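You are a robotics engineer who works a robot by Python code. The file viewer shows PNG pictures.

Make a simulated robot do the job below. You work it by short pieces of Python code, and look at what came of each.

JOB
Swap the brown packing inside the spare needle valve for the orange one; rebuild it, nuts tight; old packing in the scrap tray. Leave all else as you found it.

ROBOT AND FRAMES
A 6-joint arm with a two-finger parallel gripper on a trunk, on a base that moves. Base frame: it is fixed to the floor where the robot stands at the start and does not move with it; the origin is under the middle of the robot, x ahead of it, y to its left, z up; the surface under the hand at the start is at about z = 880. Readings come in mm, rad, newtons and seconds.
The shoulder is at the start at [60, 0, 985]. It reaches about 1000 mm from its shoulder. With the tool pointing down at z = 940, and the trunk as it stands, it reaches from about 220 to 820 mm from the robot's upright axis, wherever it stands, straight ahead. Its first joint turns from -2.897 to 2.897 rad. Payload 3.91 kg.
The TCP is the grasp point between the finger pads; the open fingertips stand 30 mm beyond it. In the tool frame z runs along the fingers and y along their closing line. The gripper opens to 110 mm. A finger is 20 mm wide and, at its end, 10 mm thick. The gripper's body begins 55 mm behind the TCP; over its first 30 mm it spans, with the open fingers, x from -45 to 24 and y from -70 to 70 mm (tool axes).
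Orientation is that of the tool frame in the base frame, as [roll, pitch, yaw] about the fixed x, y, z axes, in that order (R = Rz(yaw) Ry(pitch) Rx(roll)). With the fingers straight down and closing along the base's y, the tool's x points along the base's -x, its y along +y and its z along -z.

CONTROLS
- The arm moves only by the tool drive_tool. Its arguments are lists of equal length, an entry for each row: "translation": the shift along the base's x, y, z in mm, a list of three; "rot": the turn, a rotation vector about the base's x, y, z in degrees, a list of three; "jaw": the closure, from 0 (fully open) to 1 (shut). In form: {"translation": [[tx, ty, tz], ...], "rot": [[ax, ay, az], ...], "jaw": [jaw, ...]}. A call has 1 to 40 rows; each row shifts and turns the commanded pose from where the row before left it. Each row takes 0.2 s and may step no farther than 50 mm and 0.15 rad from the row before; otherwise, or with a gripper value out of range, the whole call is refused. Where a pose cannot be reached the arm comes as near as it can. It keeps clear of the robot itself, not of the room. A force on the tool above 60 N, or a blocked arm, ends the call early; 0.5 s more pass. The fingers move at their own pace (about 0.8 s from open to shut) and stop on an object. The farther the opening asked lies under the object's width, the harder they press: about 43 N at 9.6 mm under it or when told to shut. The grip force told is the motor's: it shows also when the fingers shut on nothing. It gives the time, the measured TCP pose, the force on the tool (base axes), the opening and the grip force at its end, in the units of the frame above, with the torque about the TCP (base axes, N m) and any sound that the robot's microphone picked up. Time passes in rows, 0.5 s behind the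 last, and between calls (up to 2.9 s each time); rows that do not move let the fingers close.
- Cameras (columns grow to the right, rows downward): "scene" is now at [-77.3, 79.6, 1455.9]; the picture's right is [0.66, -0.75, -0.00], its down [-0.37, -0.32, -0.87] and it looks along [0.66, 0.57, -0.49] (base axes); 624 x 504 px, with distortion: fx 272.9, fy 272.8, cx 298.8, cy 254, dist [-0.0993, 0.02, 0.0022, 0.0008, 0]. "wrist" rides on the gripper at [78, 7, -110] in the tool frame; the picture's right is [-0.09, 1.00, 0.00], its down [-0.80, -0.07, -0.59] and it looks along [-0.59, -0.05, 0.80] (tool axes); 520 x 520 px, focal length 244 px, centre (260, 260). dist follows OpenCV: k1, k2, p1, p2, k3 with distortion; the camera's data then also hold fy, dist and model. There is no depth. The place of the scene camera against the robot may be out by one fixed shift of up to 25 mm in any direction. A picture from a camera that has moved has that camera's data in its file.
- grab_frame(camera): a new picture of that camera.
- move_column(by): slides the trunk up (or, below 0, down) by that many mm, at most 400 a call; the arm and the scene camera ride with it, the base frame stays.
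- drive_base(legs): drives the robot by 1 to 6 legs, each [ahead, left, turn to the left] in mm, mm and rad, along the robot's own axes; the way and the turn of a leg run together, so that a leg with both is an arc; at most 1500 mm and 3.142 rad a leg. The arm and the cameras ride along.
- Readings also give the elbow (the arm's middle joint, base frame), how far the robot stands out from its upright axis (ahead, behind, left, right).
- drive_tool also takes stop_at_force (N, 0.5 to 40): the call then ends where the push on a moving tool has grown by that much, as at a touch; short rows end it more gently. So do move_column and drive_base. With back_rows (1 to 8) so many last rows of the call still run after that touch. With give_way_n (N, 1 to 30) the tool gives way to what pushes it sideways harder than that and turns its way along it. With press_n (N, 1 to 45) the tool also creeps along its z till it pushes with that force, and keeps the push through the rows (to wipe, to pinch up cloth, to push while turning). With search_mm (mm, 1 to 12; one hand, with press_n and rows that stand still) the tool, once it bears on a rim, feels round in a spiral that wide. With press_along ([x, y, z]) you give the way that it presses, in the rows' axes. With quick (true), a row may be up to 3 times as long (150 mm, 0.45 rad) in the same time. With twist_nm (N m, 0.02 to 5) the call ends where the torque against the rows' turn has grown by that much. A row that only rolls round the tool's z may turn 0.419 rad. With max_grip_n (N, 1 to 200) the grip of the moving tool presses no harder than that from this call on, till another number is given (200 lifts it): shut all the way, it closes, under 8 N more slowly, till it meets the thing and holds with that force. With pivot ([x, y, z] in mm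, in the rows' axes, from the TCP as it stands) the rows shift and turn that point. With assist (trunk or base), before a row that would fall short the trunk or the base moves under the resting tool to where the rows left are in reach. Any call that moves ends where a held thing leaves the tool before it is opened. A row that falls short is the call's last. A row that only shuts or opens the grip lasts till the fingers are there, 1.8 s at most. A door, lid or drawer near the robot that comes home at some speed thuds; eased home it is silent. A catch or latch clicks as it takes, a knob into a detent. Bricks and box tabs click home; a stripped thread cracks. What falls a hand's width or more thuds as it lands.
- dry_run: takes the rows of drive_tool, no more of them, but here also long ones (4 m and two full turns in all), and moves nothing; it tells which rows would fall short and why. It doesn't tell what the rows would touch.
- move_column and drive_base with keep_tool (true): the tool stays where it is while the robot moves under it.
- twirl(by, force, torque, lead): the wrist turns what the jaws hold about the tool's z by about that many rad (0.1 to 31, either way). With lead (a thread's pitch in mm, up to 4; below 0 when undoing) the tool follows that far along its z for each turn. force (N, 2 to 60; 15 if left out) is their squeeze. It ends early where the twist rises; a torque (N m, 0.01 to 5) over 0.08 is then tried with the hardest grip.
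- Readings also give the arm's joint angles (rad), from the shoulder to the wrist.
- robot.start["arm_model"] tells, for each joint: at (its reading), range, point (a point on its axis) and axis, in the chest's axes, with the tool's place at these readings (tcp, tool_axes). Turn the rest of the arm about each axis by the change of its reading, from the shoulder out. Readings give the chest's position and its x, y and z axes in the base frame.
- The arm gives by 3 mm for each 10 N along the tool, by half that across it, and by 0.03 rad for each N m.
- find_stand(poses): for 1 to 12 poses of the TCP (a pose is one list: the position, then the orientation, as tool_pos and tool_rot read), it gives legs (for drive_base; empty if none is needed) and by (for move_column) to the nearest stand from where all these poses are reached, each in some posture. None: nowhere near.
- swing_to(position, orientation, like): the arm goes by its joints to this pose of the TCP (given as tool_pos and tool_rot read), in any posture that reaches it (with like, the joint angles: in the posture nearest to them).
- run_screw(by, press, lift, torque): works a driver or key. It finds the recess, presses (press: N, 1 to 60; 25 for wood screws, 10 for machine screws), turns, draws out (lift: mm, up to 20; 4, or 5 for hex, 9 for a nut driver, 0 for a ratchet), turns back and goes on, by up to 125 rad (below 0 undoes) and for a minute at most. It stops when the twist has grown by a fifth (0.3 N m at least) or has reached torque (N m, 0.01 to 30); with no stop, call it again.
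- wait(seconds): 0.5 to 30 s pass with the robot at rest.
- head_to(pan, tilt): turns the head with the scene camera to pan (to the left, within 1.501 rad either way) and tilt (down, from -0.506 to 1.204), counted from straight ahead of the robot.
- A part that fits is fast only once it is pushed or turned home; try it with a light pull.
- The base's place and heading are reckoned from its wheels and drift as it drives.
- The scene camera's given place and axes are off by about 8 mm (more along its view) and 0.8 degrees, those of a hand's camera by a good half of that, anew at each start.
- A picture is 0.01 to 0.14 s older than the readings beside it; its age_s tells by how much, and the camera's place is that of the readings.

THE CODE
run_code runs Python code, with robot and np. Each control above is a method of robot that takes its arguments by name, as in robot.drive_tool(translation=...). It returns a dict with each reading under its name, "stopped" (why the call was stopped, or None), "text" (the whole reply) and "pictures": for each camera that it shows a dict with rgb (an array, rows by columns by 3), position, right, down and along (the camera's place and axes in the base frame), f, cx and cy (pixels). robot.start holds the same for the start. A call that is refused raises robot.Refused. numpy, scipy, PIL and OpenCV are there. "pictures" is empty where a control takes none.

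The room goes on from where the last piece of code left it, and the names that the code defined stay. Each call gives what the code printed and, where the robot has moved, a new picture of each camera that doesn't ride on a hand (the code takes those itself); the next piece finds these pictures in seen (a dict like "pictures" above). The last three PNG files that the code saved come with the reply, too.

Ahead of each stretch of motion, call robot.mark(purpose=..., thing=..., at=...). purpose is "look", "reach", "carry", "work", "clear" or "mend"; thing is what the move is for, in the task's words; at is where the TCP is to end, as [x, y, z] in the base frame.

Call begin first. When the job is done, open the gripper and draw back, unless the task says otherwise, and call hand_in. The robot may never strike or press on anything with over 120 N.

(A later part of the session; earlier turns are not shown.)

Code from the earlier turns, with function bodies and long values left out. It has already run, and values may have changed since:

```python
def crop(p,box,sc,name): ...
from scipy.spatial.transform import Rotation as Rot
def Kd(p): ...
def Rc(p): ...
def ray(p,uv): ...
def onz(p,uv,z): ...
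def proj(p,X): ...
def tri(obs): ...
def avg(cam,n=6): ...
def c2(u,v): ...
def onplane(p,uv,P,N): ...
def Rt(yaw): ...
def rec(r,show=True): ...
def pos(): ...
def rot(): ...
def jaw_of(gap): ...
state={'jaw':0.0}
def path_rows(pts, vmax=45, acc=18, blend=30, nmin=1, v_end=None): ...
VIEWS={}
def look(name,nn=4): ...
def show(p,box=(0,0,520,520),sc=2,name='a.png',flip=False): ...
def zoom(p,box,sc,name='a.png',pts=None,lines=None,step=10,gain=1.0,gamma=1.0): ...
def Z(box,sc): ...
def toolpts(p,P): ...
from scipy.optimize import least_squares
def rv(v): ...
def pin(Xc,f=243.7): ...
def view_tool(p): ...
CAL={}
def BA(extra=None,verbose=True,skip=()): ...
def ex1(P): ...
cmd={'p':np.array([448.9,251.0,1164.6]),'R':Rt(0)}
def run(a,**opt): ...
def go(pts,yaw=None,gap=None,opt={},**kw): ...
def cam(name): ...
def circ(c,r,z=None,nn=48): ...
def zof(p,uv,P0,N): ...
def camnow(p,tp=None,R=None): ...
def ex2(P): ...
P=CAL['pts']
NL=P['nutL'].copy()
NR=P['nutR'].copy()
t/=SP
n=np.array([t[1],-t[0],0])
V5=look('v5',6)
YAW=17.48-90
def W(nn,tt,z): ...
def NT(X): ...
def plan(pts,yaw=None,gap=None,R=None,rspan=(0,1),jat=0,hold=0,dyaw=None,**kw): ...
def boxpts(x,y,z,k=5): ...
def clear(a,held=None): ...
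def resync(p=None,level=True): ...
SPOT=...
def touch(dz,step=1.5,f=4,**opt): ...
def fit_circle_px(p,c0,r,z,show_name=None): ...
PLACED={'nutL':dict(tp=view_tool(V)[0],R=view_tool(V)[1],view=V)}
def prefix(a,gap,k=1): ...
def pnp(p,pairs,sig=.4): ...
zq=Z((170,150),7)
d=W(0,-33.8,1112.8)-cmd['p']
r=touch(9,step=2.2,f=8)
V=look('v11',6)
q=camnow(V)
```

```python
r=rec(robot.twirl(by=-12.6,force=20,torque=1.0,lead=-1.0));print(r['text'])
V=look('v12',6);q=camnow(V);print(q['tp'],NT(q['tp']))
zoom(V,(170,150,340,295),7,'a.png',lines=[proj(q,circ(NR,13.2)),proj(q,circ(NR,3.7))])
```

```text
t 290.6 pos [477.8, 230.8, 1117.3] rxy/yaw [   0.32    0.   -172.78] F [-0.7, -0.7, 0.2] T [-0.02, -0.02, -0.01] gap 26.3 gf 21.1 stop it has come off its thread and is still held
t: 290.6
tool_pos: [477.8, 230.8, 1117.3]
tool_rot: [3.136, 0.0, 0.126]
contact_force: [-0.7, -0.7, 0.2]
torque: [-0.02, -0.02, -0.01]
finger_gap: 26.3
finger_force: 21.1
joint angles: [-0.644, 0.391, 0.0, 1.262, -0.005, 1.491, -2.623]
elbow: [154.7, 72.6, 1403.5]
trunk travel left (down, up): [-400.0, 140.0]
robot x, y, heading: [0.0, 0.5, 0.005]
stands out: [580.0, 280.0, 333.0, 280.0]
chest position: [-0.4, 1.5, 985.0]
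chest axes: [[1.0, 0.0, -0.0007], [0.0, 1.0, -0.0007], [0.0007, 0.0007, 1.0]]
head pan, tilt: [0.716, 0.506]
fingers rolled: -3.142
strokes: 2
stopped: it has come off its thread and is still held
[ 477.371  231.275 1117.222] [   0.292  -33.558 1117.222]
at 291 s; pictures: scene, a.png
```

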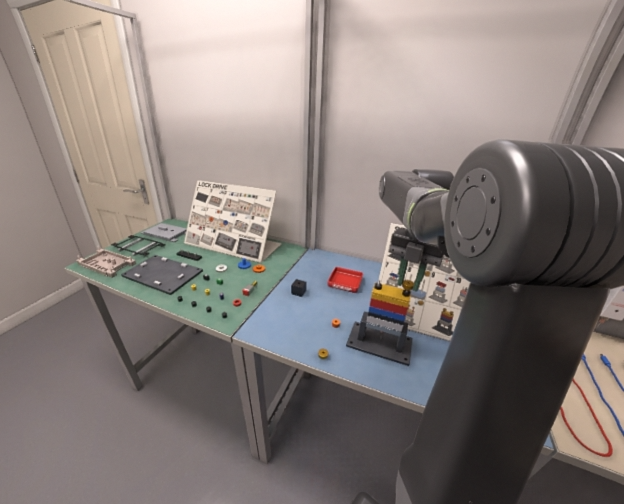

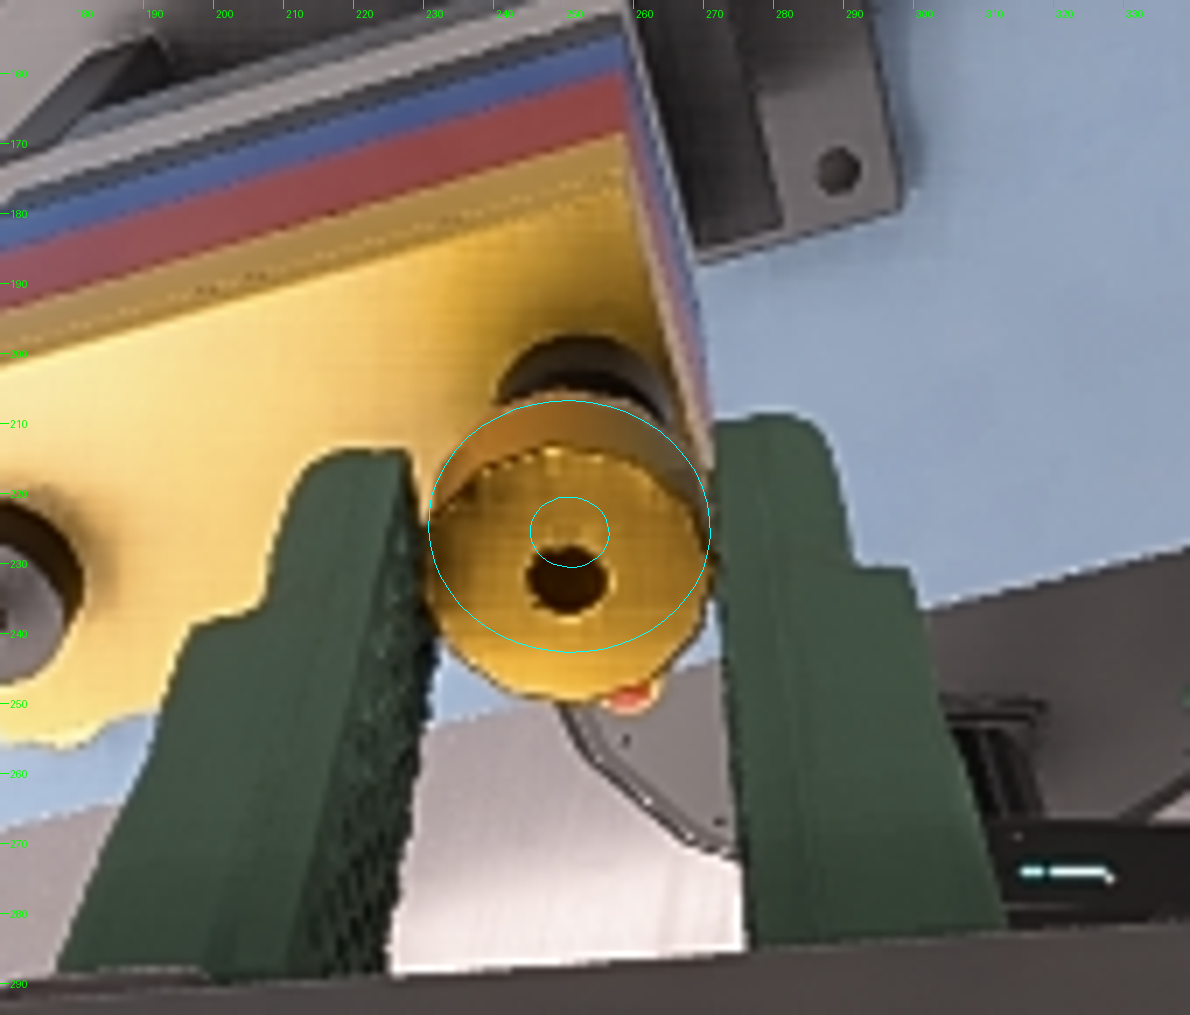

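```python
resync(V,level=False);state['jaw']=1.0
SPOT.update({'nutR':(-105,180),'spL':(-105,224),'spR':(-105,260),'blk':(-105,296),'brass':(-105,334)})
tgt=W(*SPOT['nutR'],922.5)
a=plan([cmd['p']+[0,0,32],W(-105,180,1145),tgt],yaw=57,rspan=(.05,.9),blend=[16,80]);clear(a,held=boxpts((-13,13),(-13,13),(20,37),3))
robot.mark(purpose='carry',thing='right nut',at=W(*SPOT['nutR'],918).tolist())
r=run(a)
r=touch(-9,step=1.3)
V=look('v13',6);show(V)
```

```text
rows 21 near: {('fing', 'stac'): (26.0, 0), ('fing', 'stud'): (1.0, 0), ('held', 'stac'): (19.1, 0), ('held', 'stud'): (0.0, 0)}
t 295.3 pos [313.3, 402.9, 923.1] rxy/yaw [ 0.15  0.23 56.99] F [-0.7, 0.8, 0.1] T [-0.01, 0.01, 0.02] gap 25.7 gf 41.6 stop None
   cmd [312.8 403.4 922.5] meas-cmd [ 0.5 -0.5  0.6] [-0.11  0.25 -0.01]
t 297.4 pos [311.2, 402.3, 916.2] rxy/yaw [ 0.09  0.11 56.93] F [0.6, -0.5, -0.9] T [-0.03, 0.06, -0.01] gap 25.7 gf 42.3 stop stopped in row 7: the force on the tool changed by as much as was asked; the commanded pose now lies on the row's line, as far along as the tool got
   at [311.9 402.6 916. ] [-106.1  179.6  916. ]
at 297 s; pictures: scene, a.png
```

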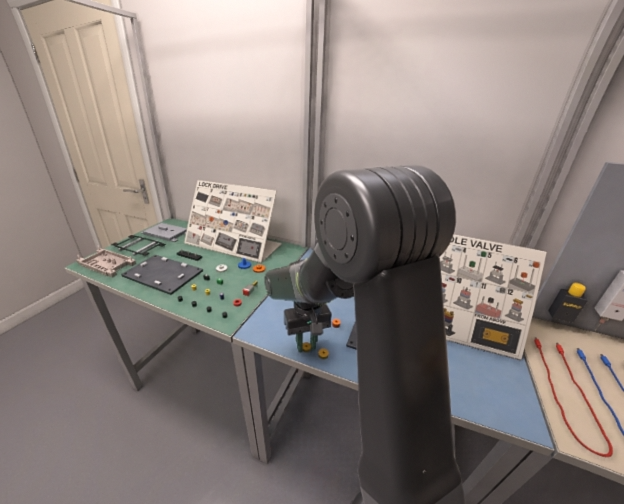

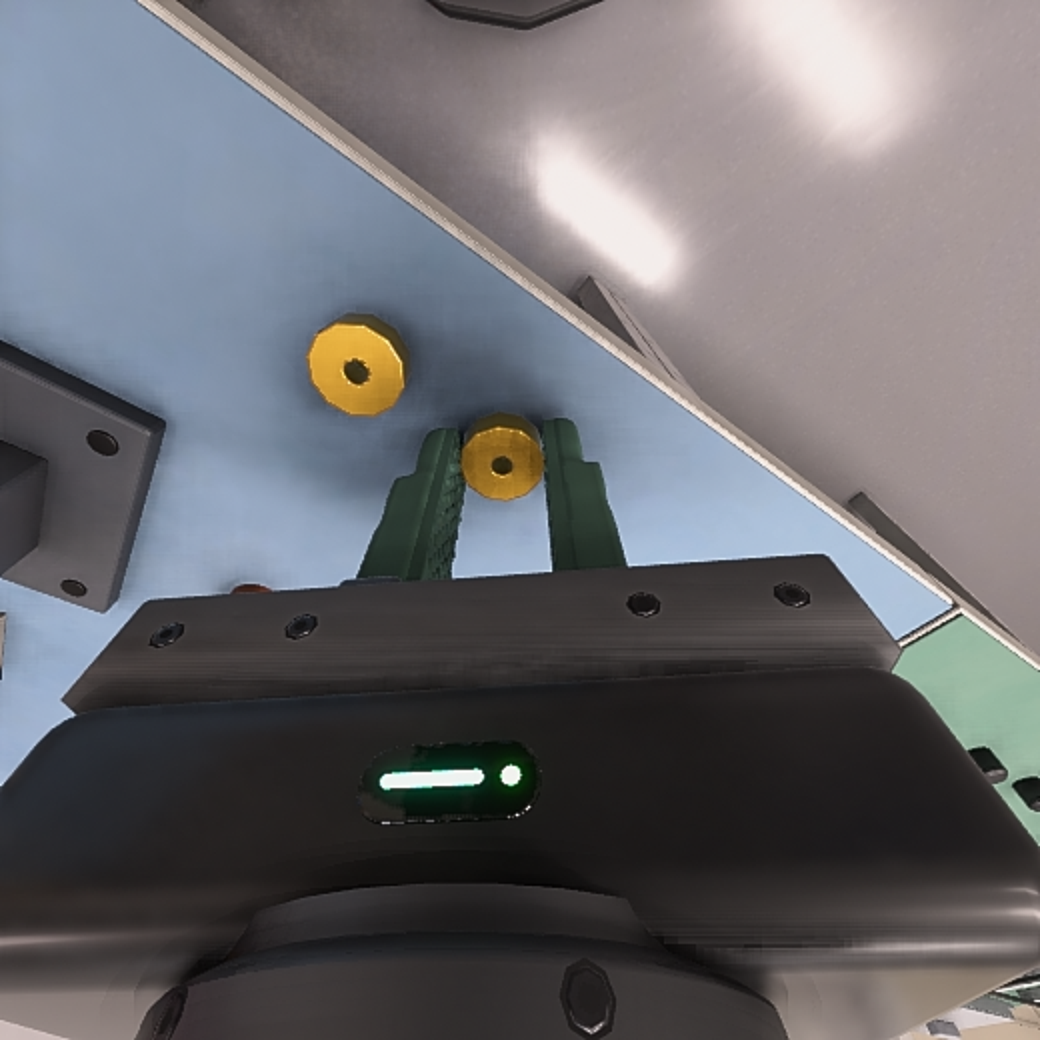

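```python
PLACED['nutR']=dict(tp=view_tool(V)[0],R=view_tool(V)[1],view=V)
state['jaw']=jaw_of(34)
tgt=np.r_[NL[:2],1107]
a=prefix(plan([W(-105,180,1140),W(0,33.8,1140),tgt],yaw=YAW,gap=28,jat=.3,rspan=(.12,.92),blend=[70,25]),34);clear(a)
robot.mark(purpose='reach',thing='left spacer',at=np.r_[NL[:2],1095].tolist())
r=run(a)
V=look('v14',6);q=camnow(V);print(q['tp'],NT(q['tp']))
SL=np.r_[NL[:2],1086];SR=np.r_[NR[:2],1086]
zoom(V,(190,170,320,295),8,'a.png',lines=[proj(q,circ(SL,2)),proj(q,circ(SL,9.2,1072)),proj(q,circ(SL,9.2,1063.5)),proj(q,circ(SR,9.2,1072))],gamma=.8)
```

```text
rows 23 near: {('fing', 'stac'): (13.0, 22), ('fing', 'stud'): (0.0, 21)}
t 302.6 pos [457.2, 296.4, 1106.7] rxy/yaw [ -0.21  -0.17 -72.69] F [-0.4, 0.3, -0.5] T [-0.01, 0.0, -0.03] gap 27.8 gf 0.1 stop None
   cmd [ 456.9  295.4 1107. ] meas-cmd [ 0.3  1.  -0.3] [-0.23  0.15 -0.17]
[ 457.11   296.257 1107.372] [   0.482   34.509 1107.372]
at 303 s; pictures: scene, a.png
```

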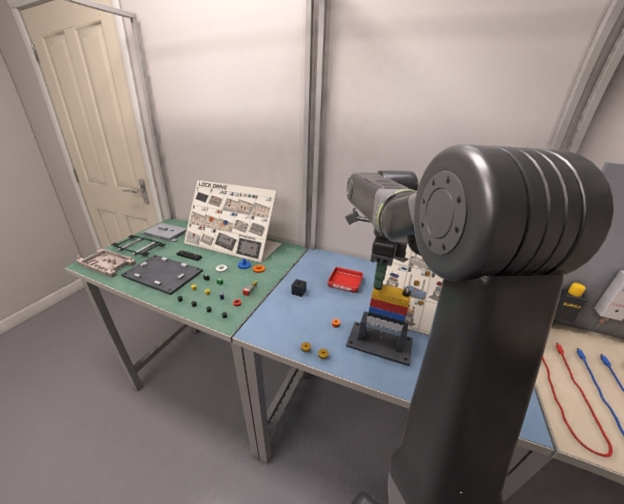

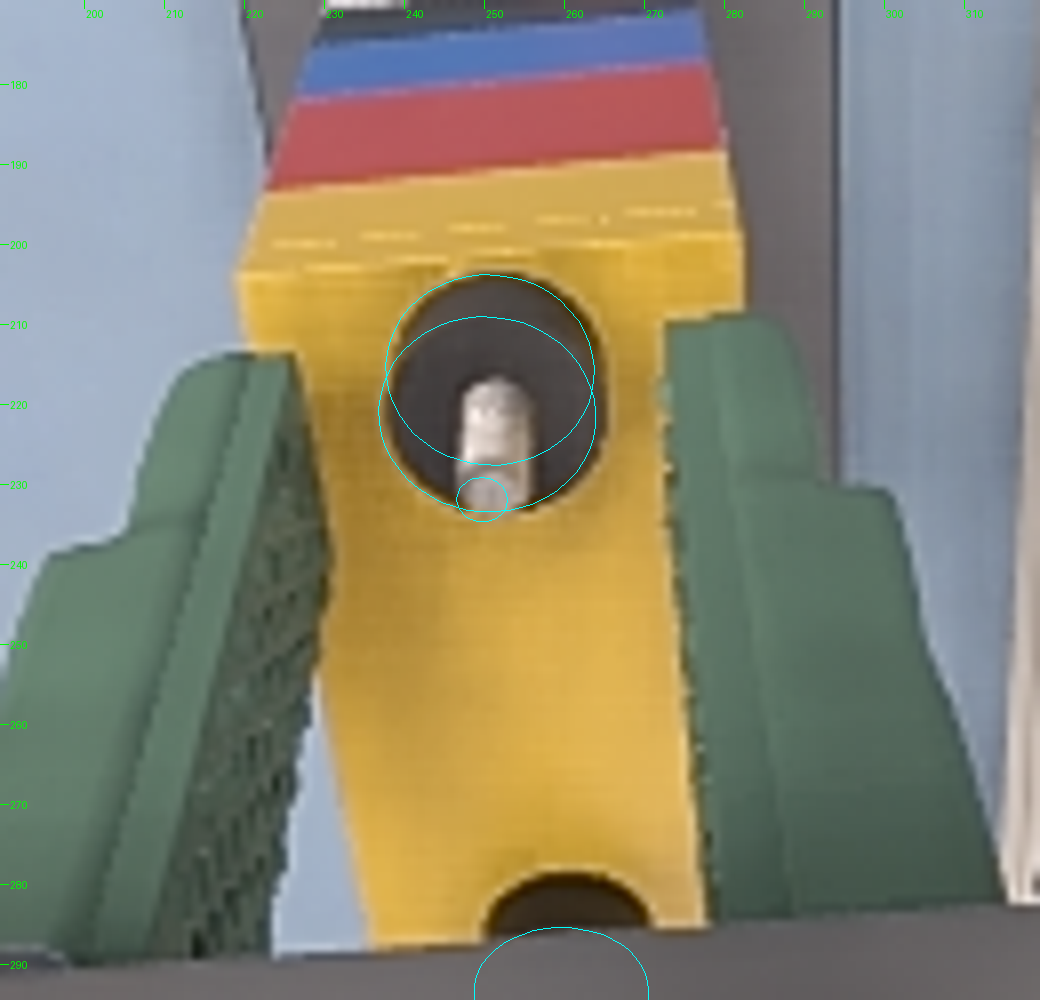

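```python
from scipy.ndimage import map_coordinates, gaussian_filter, binary_dilation
def occl(p):
    a=p['rgb'].astype(float);g=(a[...,1]>a[...,0]*1.12+2)&(a[...,1]>a[...,2]*1.03)
    vv,uu=np.mgrid[:520,:520];g&=vv>200
    return binary_dilation(g,iterations=2)|(vv>297-(uu-75)*0.0655)
def edges(p,uv,nr,rng):
    if 'sm' not in p: p['sm']=gaussian_filter(np.sqrt(p['rgb'].astype(float))*16,(.6,.6,0));p['occ']=occl(p)
    s=np.arange(-rng-.5,rng+.51,.25);X=uv[:,None,:]+s[None,:,None]*nr[:,None,:]
    I=np.stack([map_coordinates(p['sm'][...,c],[X[...,1],X[...,0]],order=1,mode='nearest') for c in range(3)],-1)
    G=np.linalg.norm(I[:,4:]-I[:,:-4],axis=-1);ss=s[2:-2]
    k=G.argmax(1);g=G.max(1);w=np.clip(G-0.6*g[:,None],0,None)*(np.abs(ss[None]-ss[k][:,None])<=1.01);d=(w*ss).sum(1)/np.maximum(w.sum(1),1e-9)
    E=uv+d[:,None]*nr;ii=np.clip(np.round(E).astype(int),0,519)
    ok=(g>7)&(k>0)&(k<G.shape[1]-1)&~p['occ'][ii[:,1],ii[:,0]]&(E.min(1)>2)&(E.max(1)<517)
    return E,ok
def efit(p,fn,x0,sd,rngs=(3,2,1.5),sig=.6,blobs=None):
    x0=np.array(x0,float);x=x0.copy();sd=np.array(sd,float)
    for rng in rngs:
        Ls=fn(x);uv=np.vstack(Ls);T=np.vstack([np.gradient(L,axis=0) for L in Ls]);nr=np.c_[-T[:,1],T[:,0]];nr/=np.linalg.norm(nr,axis=1)[:,None]
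        E,ok=edges(p,uv,nr,rng)
        def res(y):
            e=((np.vstack(fn(y))-E)*nr).sum(1)[ok]/sig
            return np.r_[e,(y-x0)/sd,(blobs(y) if blobs else [])]
        s=least_squares(res,x,loss='soft_l1',f_scale=.7,x_scale=sd);x=s.x
    e=res(x)[:ok.sum()]*sig
    return x,dict(n=int(ok.sum()),of=len(ok),rms=float(np.sqrt(np.mean(e**2)).round(2)),E=E[ok],L=fn(x),sd=np.sqrt(np.diag(np.linalg.pinv(s.jac.T@s.jac))))
def seg(a,b,k=12): return np.array(a)[None]+np.linspace(.08,.92,k)[:,None]*(np.array(b)-np.array(a))[None]
def arc(c,r,z,a0=0,a1=360,k=30):
    a=np.radians(np.linspace(a0,a1,k));c=np.array([c[0],c[1],z])
    return c+r*(np.cos(a)[:,None]*t+np.sin(a)[:,None]*n)     # angle 0 faces +t
def pj(tp,R,X): return pin((X-(tp+R@CAL['hp']))@(R@CAL['hR']))
def blob(p,uv,rad=6):
    a=p['rgb'].astype(float).mean(2);u0,v0=uv
    for it in range(3):
        vv,uu=np.mgrid[:520,:520];d=np.hypot(uu-u0,vv-v0);bg=np.median(a[(d>rad)&(d<rad+1.5)]);m=d<=rad
        lo=np.percentile(a[m],12);w=np.clip((bg-a[m])/max(bg-lo,1),0,.5);w=np.clip(w-.15,0,None)
        if w.sum()<1: return None
        u0,v0=(w*uu[m]).sum()/w.sum(),(w*vv[m]).sum()/w.sum()
    return np.array([u0,v0])
FIX=[seg(W(-20.8,59.1,962.7),W(20.8,59.1,962.7))]
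def locate(p,curves=(),pts=(),screws=('sFL','sBL'),name=None,box=(190,60,320,295),sc=5,gamma=.8):
    tp0,R_=view_tool(p);pairs=list(pts)
    for k in screws:
        uv=pj(tp0,R_,P[k][None])[0]
        if uv.min()>8:
            b=blob(p,uv)
            if b is not None and np.linalg.norm(b-uv)<3.5: pairs.append((P[k],b))
    pose=lambda x:(tp0+x[:3],rv(x[3:])@R_)
    def bl(x): return ((pj(*pose(x),np.array([a for a,b in pairs]))-np.array([b for a,b in pairs]))/.25).ravel() if pairs else []
    sd=[.7]*3+[.002]*3
    if len(curves):
        x,I=efit(p,lambda x:[pj(*pose(x),c) for c in curves],np.zeros(6),sd,blobs=bl,sig=1.0)
    else:
        x=least_squares(lambda x:np.r_[x/sd,bl(x)],np.zeros(6),x_scale=sd).x;I=dict(n=0,of=0,rms=0,E=[],L=[])
    q=camnow(p,*pose(x))
    print('tool n,t,z',NT(q['tp']).round(2),'corr',x[:3].round(1),np.degrees(x[3:]).round(2),'edges',I['n'],I['of'],I['rms'],'pts',(np.array(bl(x))*.25).round(1),'tilt',np.degrees(Rot.from_matrix(q['tR']@Rt(YAW).T).as_rotvec()).round(2))
    if name: zoom(p,box,sc,name,pts=list(I['E'])+[b for a,b in pairs],lines=I['L'],gamma=gamma)
    return q
def plate_curves(z,dn=0,dt=0,far=True):
    c=[seg(W(dn-21.65,dt+44.4,z),W(dn-21.65,dt-44.4,z),20),seg(W(dn+21.65,dt+44.4,z),W(dn+21.65,dt-44.4,z),20)]
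    if far: c.append(seg(W(dn-21.65,dt-44.5,z),W(dn+21.65,dt-44.5,z)))
    return c
q=locate(V,plate_curves(1063.5)+[arc(NL,9.2,1063.5,-60,60,12),arc(NL,9.2,1072,100,150,8),arc(NL,9.2,1072,210,260,8)],name='a.png')
q8=locate(VIEWS['v8'],plate_curves(1063.5)+[arc(NL,9.2,1072),arc(NL,2,1086,k=10)],screws=('sFL','sBL','sBR'),name='b.png',box=(190,40,320,275))
```

```text
tool n,t,z [  -0.41   34.48 1107.25] corr [-0.8 -0.3 -0.1] [ 0.    0.03 -0.01] edges 37 80 0.34 pts [ 0.1  0.  -0.1 -0. ] tilt [-0.2   0.12 -0.09]
tool n,t,z [  -0.85  -33.33 1126.06] corr [-0.1  0.4  0. ] [-0.03 -0.    0.01] edges 84 92 0.33 pts [-0.  -0.1 -0.2 -0.   1.3  0.2] tilt [-0.02  0.12 -0.33]
at 303 s; pictures: a.png, b.png
```

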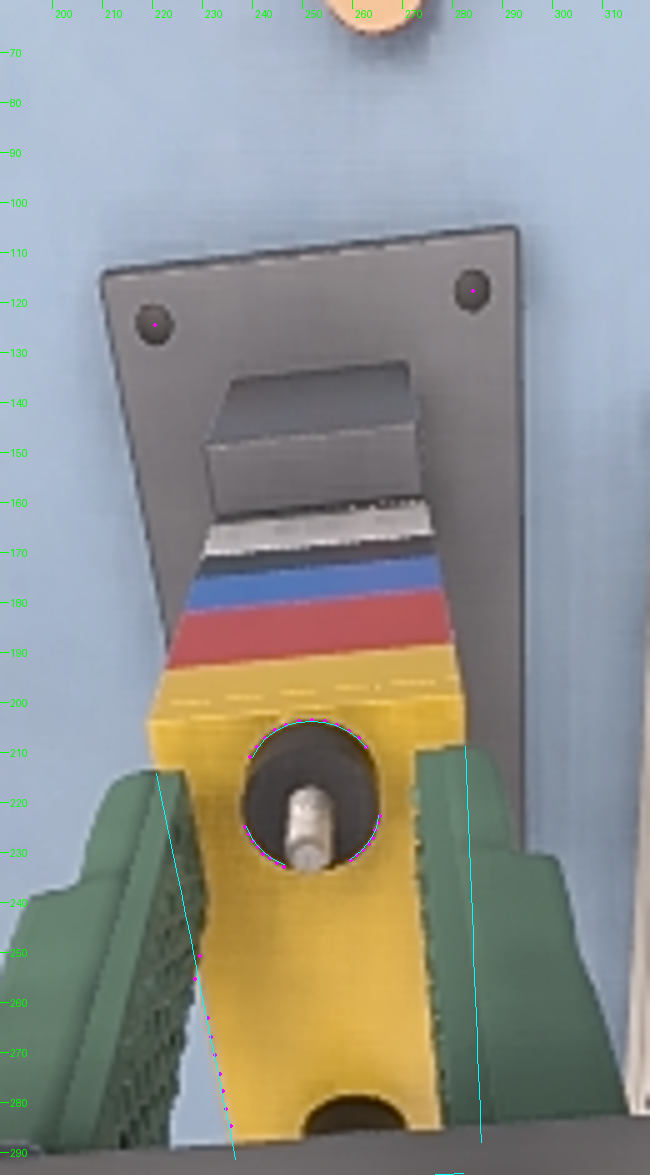

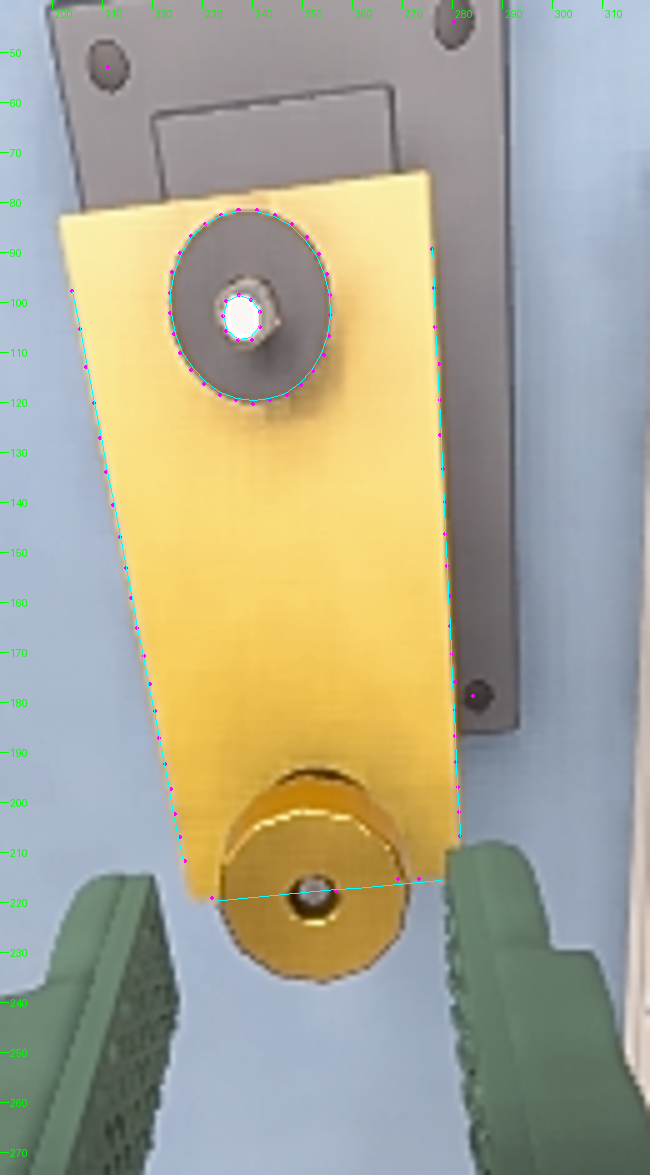

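```python
def grip_at(q,ntz,maxg=25,**kw):
    a=plan([cmd['p']+(W(*ntz)-q['tp'])],acc=10,**kw)
    a['translation'].append([0,0,0]);a['rot'].append([0,0,0]);a['jaw'].append(a['jaw'][-1])
    a['translation'].append([0,0,0]);a['rot'].append([0,0,0]);a['jaw'].append(1.0)
    return run(a,max_grip_n=maxg)
r=grip_at(q,(0,33.8,1095.3))
V=look('spL_grip',6)
q=locate(V,[arc(NL,9.2,1063.5,-60,60,12),arc(NL,9.2,1072,130,230,10)],name='a.png',box=(190,100,320,295),sc=6)
```

```text
t 304.3 pos [458.0, 295.6, 1096.8] rxy/yaw [  0.21   0.11 -72.63] F [-0.4, 1.2, 0.5] T [0.03, 0.01, 0.01] gap 17.7 gf 25.1 stop None
   cmd [ 457.5  294.9 1095. ] meas-cmd [0.5 0.7 1.8] [ 0.17 -0.16 -0.11]
tool n,t,z [  -0.18   33.89 1096.06] corr [-1.2 -0.4 -0.4] [-0.03 -0.07 -0.01] edges 22 22 0.47 pts [ 0.1  0.  -0.   0. ] tilt [ 0.06 -0.25 -0.09]
at 304 s; pictures: scene, a.png
```

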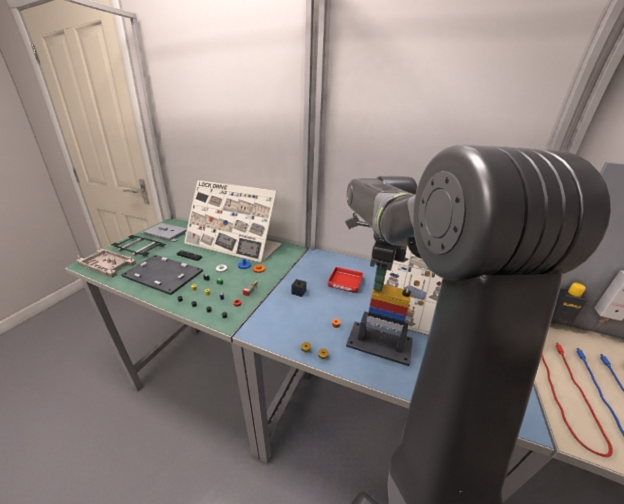

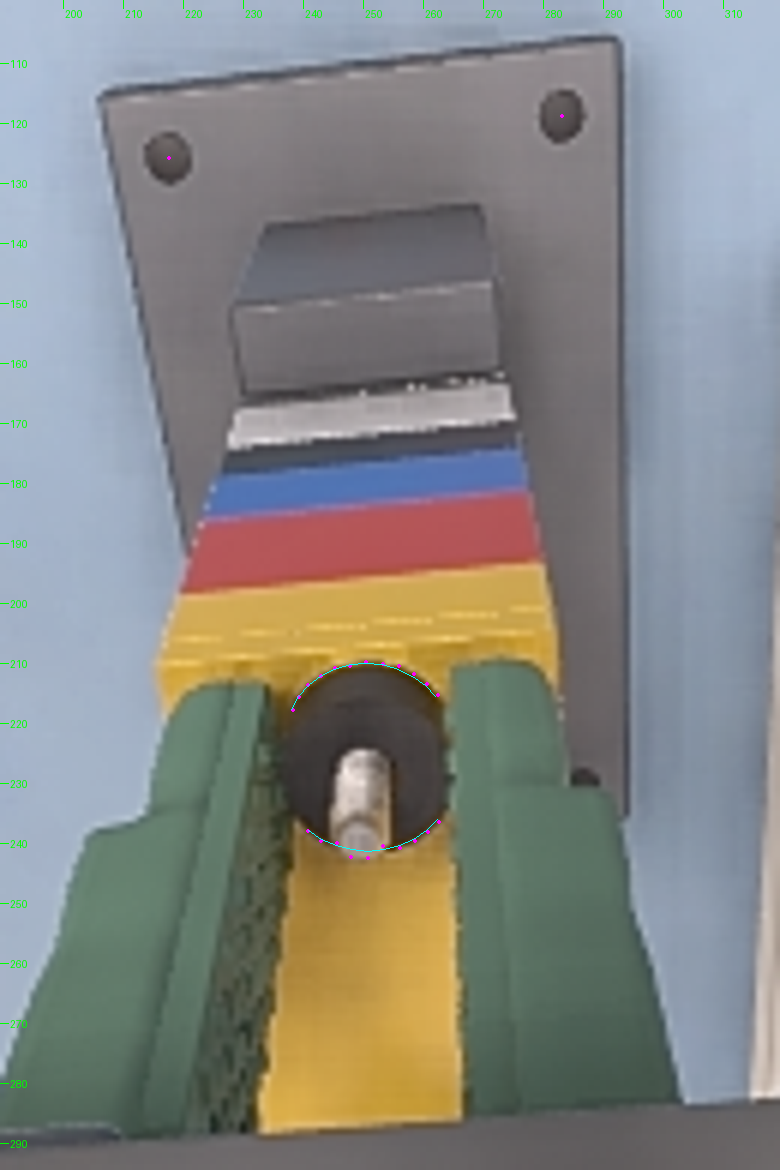

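```python
GRIP={'spL':q}
def putdown(key,thing,lift,ztouch,zc=None,blend=(16,80),gapz=4,held=None):
    nn,tt=SPOT[key];top=cmd['p'][2]+lift
    a=plan([cmd['p']+[0,0,lift],W(nn,tt,top if zc is None else zc),W(nn,tt,ztouch+gapz)],yaw=YAW,blend=list(blend));clear(a,held)
    robot.mark(purpose='carry',thing=thing,at=W(nn,tt,ztouch).tolist())
    r=run(a)
    if r['stopped']: raise Exception(r['text'])
    r=touch(-(gapz+4),step=1.2,f=3)
    V=look(key+'_down',6);tp,R=view_tool(V);PLACED[key]=dict(tp=tp,R=R,view=V,cmd=cmd['p'].copy())
    return r,V
def back_to(ntz,gap0,gap1,thing,zc=1140,at=None,blend=(70,25)):
    h=NT(cmd['p']);state['jaw']=jaw_of(gap0)
    a=prefix(plan([W(h[0],h[1],zc),W(ntz[0],ntz[1],zc),W(*ntz)],yaw=YAW,gap=gap1,jat=.25,blend=list(blend)),gap0);clear(a)
    robot.mark(purpose='reach',thing=thing,at=(W(*ntz) if at is None else W(*at)).tolist())
    return run(a)
r,V=putdown('spL','left spacer',45,912.5)
zoom(V,(170,150,340,295),5,'b.png')
assert r['stopped'] and r['finger_gap']>15
r=back_to((0,-33.8,1107),28,28,'right spacer',at=(0,-33.8,1095.3))
V=look('v15',6)
q=locate(V,[arc(NL,2,1086,k=10),arc(NR,9.2,1063.5,-60,60,12),arc(NR,9.2,1072,100,150,8),arc(NR,9.2,1072,210,260,8)],name='a.png',box=(180,20,330,275))
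```

```text
rows 13 near: {('fing', 'stac'): (6.1, 0), ('fing', 'stud'): (0.0, 0)}
t 307.4 pos [299.6, 445.0, 918.1] rxy/yaw [ -0.03   0.11 -72.57] F [-0.2, 1.0, -0.3] T [-0.04, -0.01, -0.01] gap 17.7 gf 24.8 stop None
   cmd [299.6 445.3 916.5] meas-cmd [ 0.  -0.3  1.6] [ 0.1   0.07 -0.05]
t 309.0 pos [300.0, 443.4, 912.9] rxy/yaw [ -0.03   0.   -72.57] F [0.1, -0.2, -0.2] T [0.03, 0.0, 0.01] gap 17.7 gf 24.4 stop stopped in row 6: the force on the tool changed by as much as was asked; the commanded pose now lies on the row's line, as far along as the tool got
   at [299.2 443.6 913.3] [-105.9  222.4  913.3]
rows 15 near: {('fing', 'stac'): (13.0, 14), ('fing', 'stud'): (0.0, 13)}
t 312.6 pos [477.4, 231.2, 1107.9] rxy/yaw [ -0.15   0.   -72.57] F [0.1, -0.1, 0.5] T [0.03, -0.01, -0.01] gap 28.0 gf 0.0 stop None
   cmd [ 477.2  231.  1107. ] meas-cmd [0.2 0.2 0.9] [-0.04  0.14 -0.05]
tool n,t,z [  -0.29  -33.75 1107.33] corr [-1.2 -0.1 -0.7] [ 0.03 -0.01  0.02] edges 38 38 0.26 pts [ 0.1 -0.1 -0.1  0. ] tilt [-0.02  0.02 -0.02]
at 313 s; pictures: scene, b.png, a.png
```

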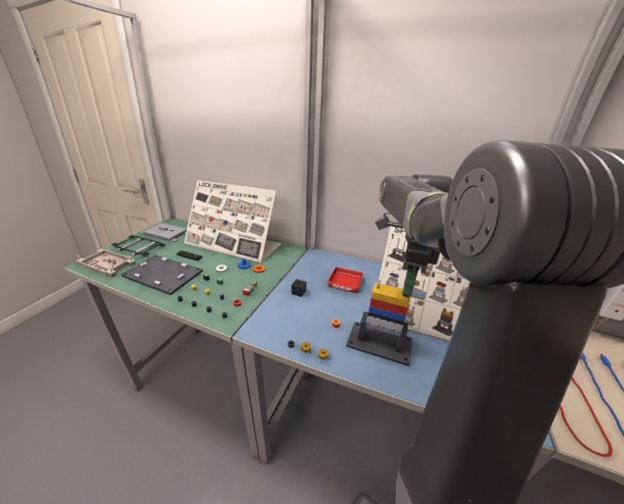

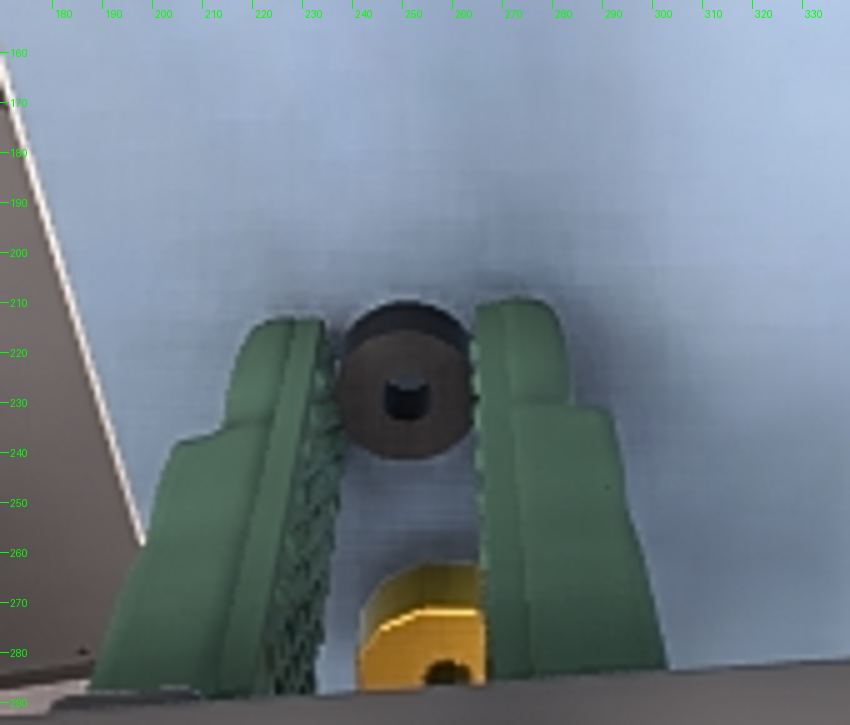

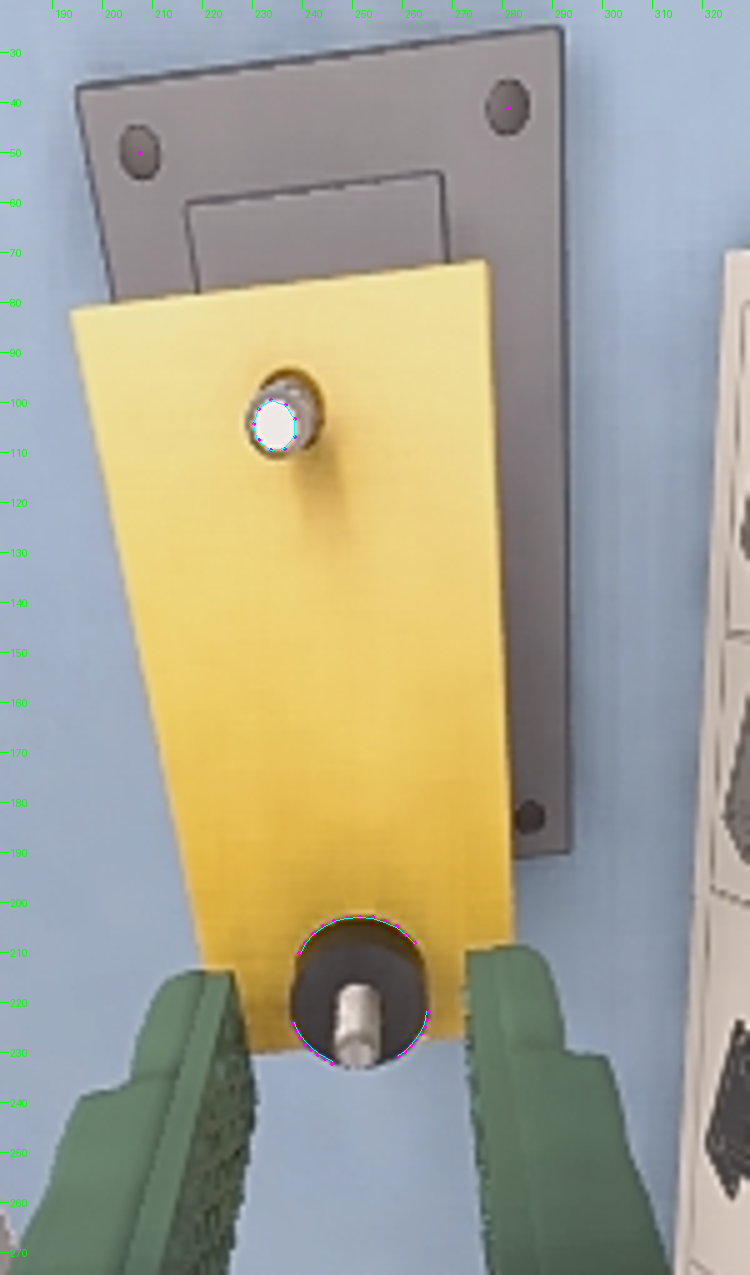

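```python
r=grip_at(q,(0,-33.8,1095.3))
V=look('spR_grip',6)
q=locate(V,[arc(NL,2,1086,k=10),arc(NR,9.2,1063.5,-60,60,12)]);GRIP['spR']=q
assert 16<r['finger_gap']<20
r,V=putdown('spR','right spacer',48,912.5)
zoom(V,(170,150,340,295),5,'b.png')
assert r['stopped'] and r['finger_gap']>15
r=back_to((0,0,1100),28,56,'yellow plate',at=(0,0,1077))
V=look('v16',6)
q=locate(V,plate_curves(1063.5)+[arc(NL,2,1086,k=10)],name='a.png',box=(180,50,330,295))
```

```text
t 314.4 pos [478.1, 231.0, 1094.7] rxy/yaw [ -0.21  -0.06 -72.57] F [0.5, -0.1, -0.5] T [0.0, -0.04, -0.03] gap 18.0 gf 24.5 stop None
   cmd [ 477.5  231.  1095. ] meas-cmd [ 0.6  0.  -0.3] [-0.12  0.18 -0.05]
tool n,t,z [  -0.09  -32.68 1094.38] corr [-0.9  0.9 -0.3] [-0.05 -0.03 -0.04] edges 22 22 0.12 pts [ 0.1 -0.1 -0.1  0.2] tilt [-0.18  0.14 -0.06]
rows 15 near: {('fing', 'stac'): (6.1, 0), ('fing', 'stud'): (0.0, 0)}
t 317.9 pos [287.7, 476.6, 918.0] rxy/yaw [ -0.21  -0.06 -72.57] F [0.5, -0.7, 0.0] T [0.02, 0.01, 0.01] gap 18.0 gf 24.9 stop None
   cmd [288.8 479.7 916.5] meas-cmd [-1.1 -3.1  1.5] [-0.12  0.18 -0.05]
t 320.0 pos [289.6, 478.4, 909.3] rxy/yaw [ -0.21  -0.06 -72.57] F [-0.3, -0.1, -0.4] T [0.01, 0.01, 0.01] gap 18.0 gf 24.9 stop stopped in row 7: the force on the tool changed by as much as was asked; the commanded pose now lies on the row's line, as far along as the tool got
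   at [289.2 478.5 910.1] [-105.   258.8  910.1]
rows 15 near: {('fing', 'stac'): (8.5, 14), ('fing', 'stud'): (13.0, 13)}
t 323.8 pos [465.7, 261.3, 1102.1] rxy/yaw [ -0.26  -0.06 -72.46] F [0.3, 0.1, 0.4] T [0.01, -0.02, -0.01] gap 56.0 gf 0.0 stop None
   cmd [ 467.   263.2 1100. ] meas-cmd [-1.3 -1.9  2.1] [-0.13  0.23  0.06]
tool n,t,z [  -1.85   -0.95 1100.93] corr [-0.5  0.6 -0.5] [ 0.02  0.06 -0.03] edges 57 62 0.28 pts [ 0.1 -0.2 -0.2  0.1] tilt [-0.12  0.23  0.01]
at 324 s; pictures: scene, b.png, a.png
```

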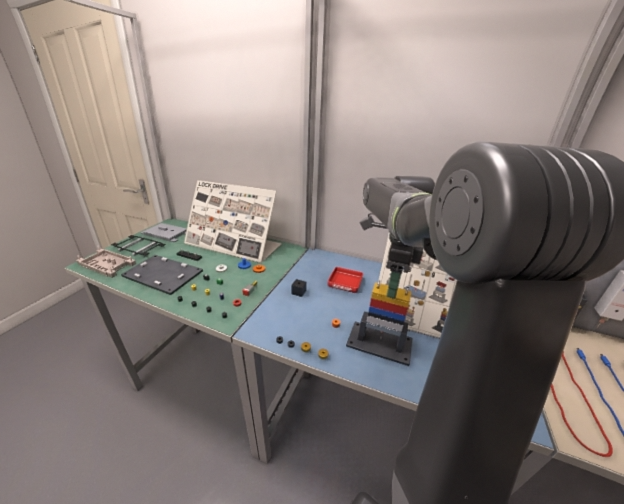

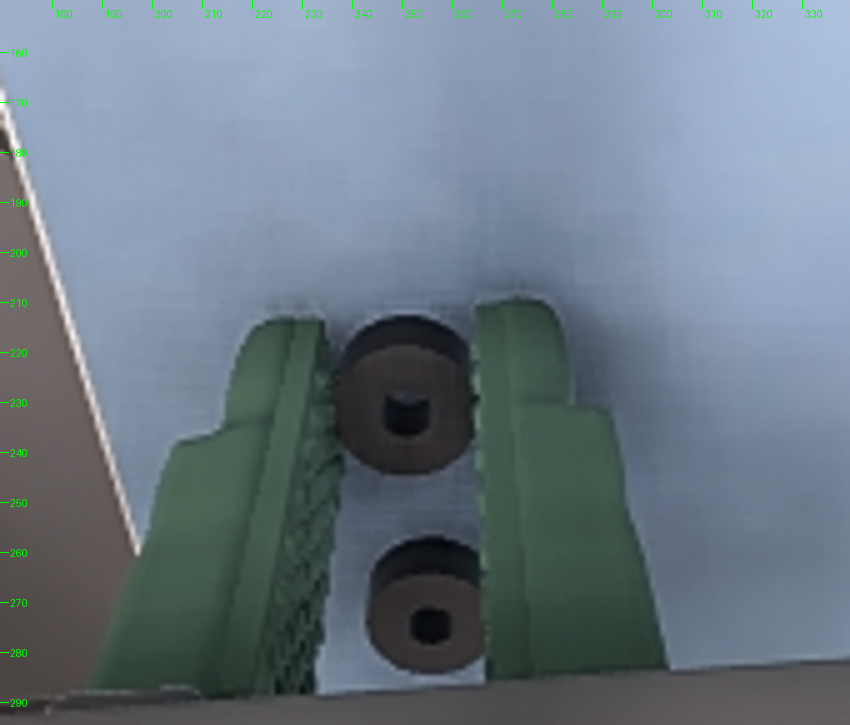

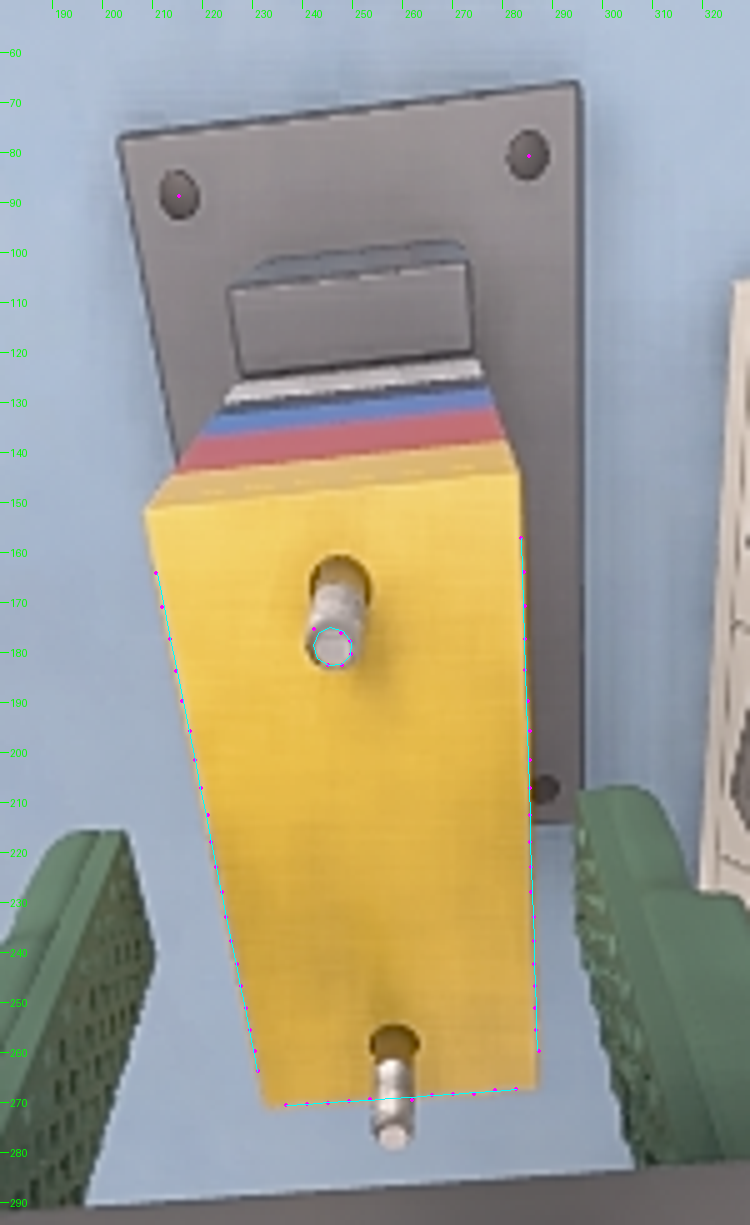

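```python
r=grip_at(q,(0,0,1077.5),maxg=200)
V=look('yel_grip',6)
q=locate(V,[arc(NL,2,1086,k=10),seg(W(-21.65,44.4,1063.5),W(-21.65,12,1063.5)),seg(W(21.65,44.4,1063.5),W(21.65,12,1063.5))],name='a.png',box=(180,50,330,295));GRIP['yel']=q
assert 40<r['finger_gap']<45
robot.mark(purpose='carry',thing='yellow plate',at=W(*SPOT['yel'],914).tolist())
r=touch(50,step=5,f=15)
V=look('v17',6);zoom(V,(160,60,350,295),5,'b.png')
```

```text
t 325.6 pos [468.5, 263.4, 1077.6] rxy/yaw [ -0.21  -0.   -72.57] F [-3.9, -0.2, 0.0] T [0.02, 0.01, -0.01] gap 43.7 gf 42.8 stop None
   cmd [ 468.5  264.7 1076.6] meas-cmd [ 0.  -1.3  1. ] [-0.06  0.2  -0.05]
tool n,t,z [  -0.25    0.22 1077.05] corr [-1.2 -0.  -0.5] [ 0.06 -0.09 -0.03] edges 28 34 0.46 pts [ 0.2 -0.   0.  -0. ] tilt [-0.02  0.07 -0.06]
t 328.1 pos [468.3, 265.3, 1124.9] rxy/yaw [ -0.21  -0.06 -72.46] F [0.9, -0.5, -1.6] T [-0.02, 0.0, -0.01] gap 43.7 gf 43.2 stop None
at 328 s; pictures: scene, a.png, b.png
```

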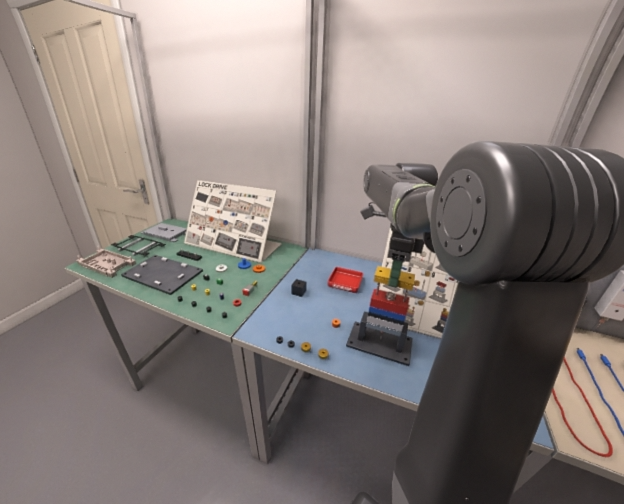

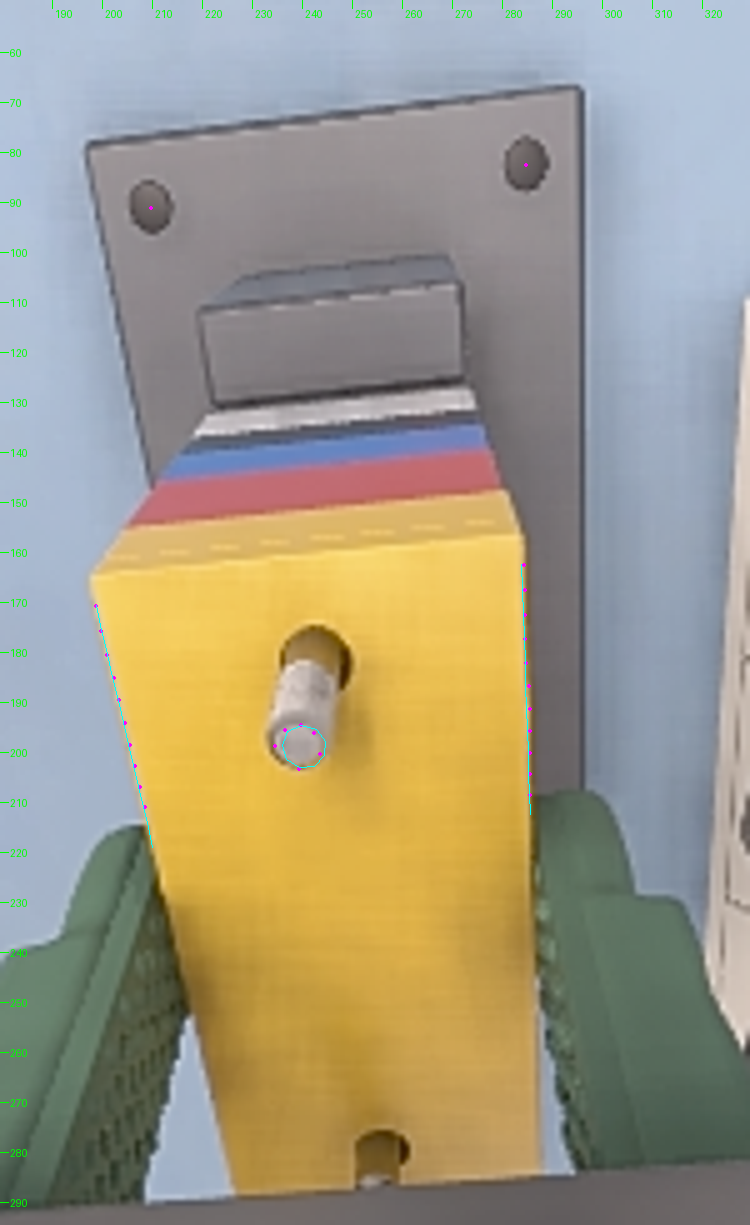

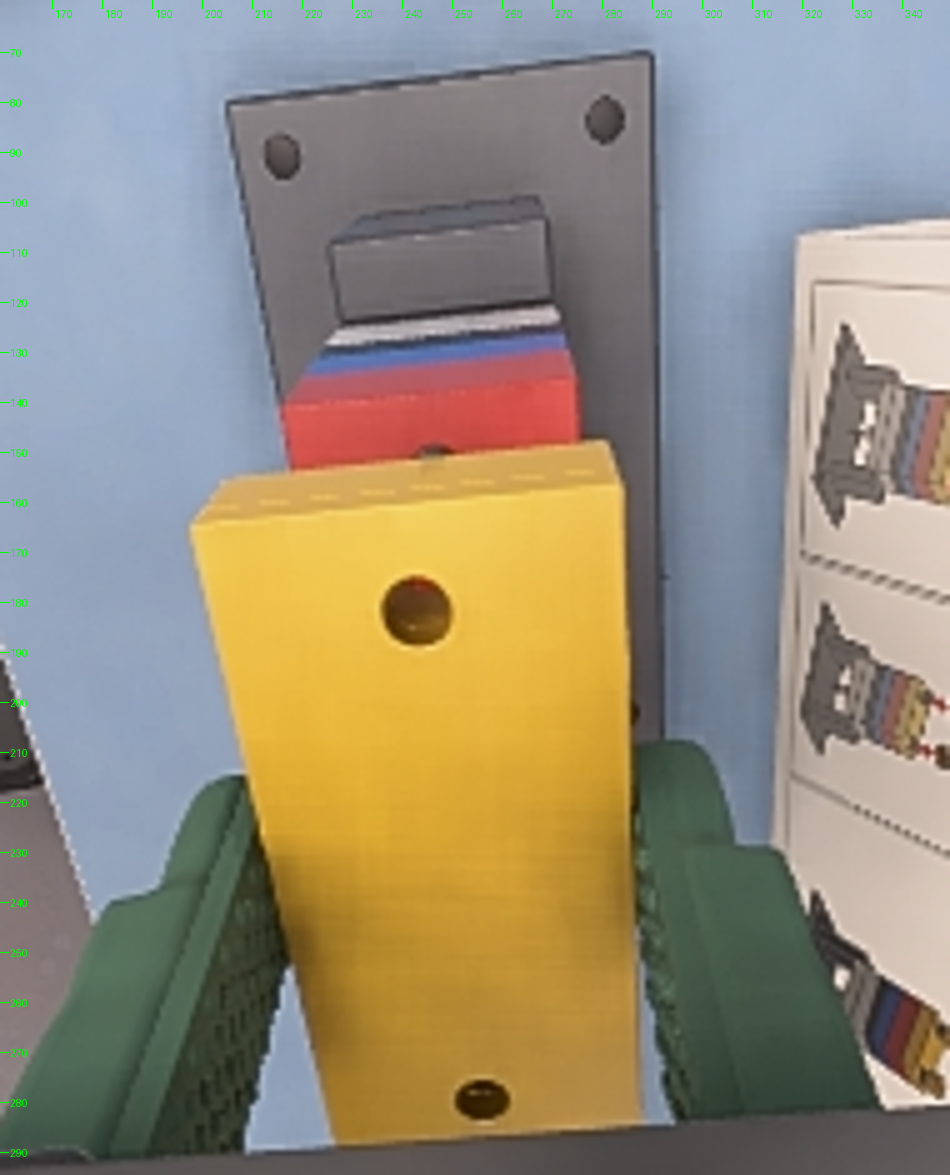

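```python
S=avg('scene',8);crop(S,(355,245,435,345),10,'c.png')
r,V=putdown('yel','yellow plate',22,913.8,blend=(14,80),held=boxpts((-44,44),(-22,22),(14,34),5))
zoom(V,(120,60,400,295),4,'b.png')
```

```text
rows 13 near: {('fing', 'stud'): (12.5, 0), ('held', 'stud'): (8.5, 0)}
t 331.1 pos [367.9, 462.8, 917.9] rxy/yaw [ -0.21  -0.06 -72.57] F [0.2, 0.2, -2.1] T [0.0, -0.06, 0.02] gap 43.7 gf 43.3 stop None
   cmd [367.  464.4 917.8] meas-cmd [ 0.9 -1.6  0.1] [-0.12  0.18 -0.05]
t 332.9 pos [366.8, 464.5, 914.5] rxy/yaw [ -0.09   0.   -72.57] F [-0.1, -0.1, -0.6] T [0.05, 0.03, 0.0] gap 43.7 gf 42.7 stop stopped in row 6: the force on the tool changed by as much as was asked; the commanded pose now lies on the row's line, as far along as the tool got
   at [366.5 464.4 914.7] [-35.4 222.1 914.7]
at 333 s; pictures: scene, c.png, b.png
```

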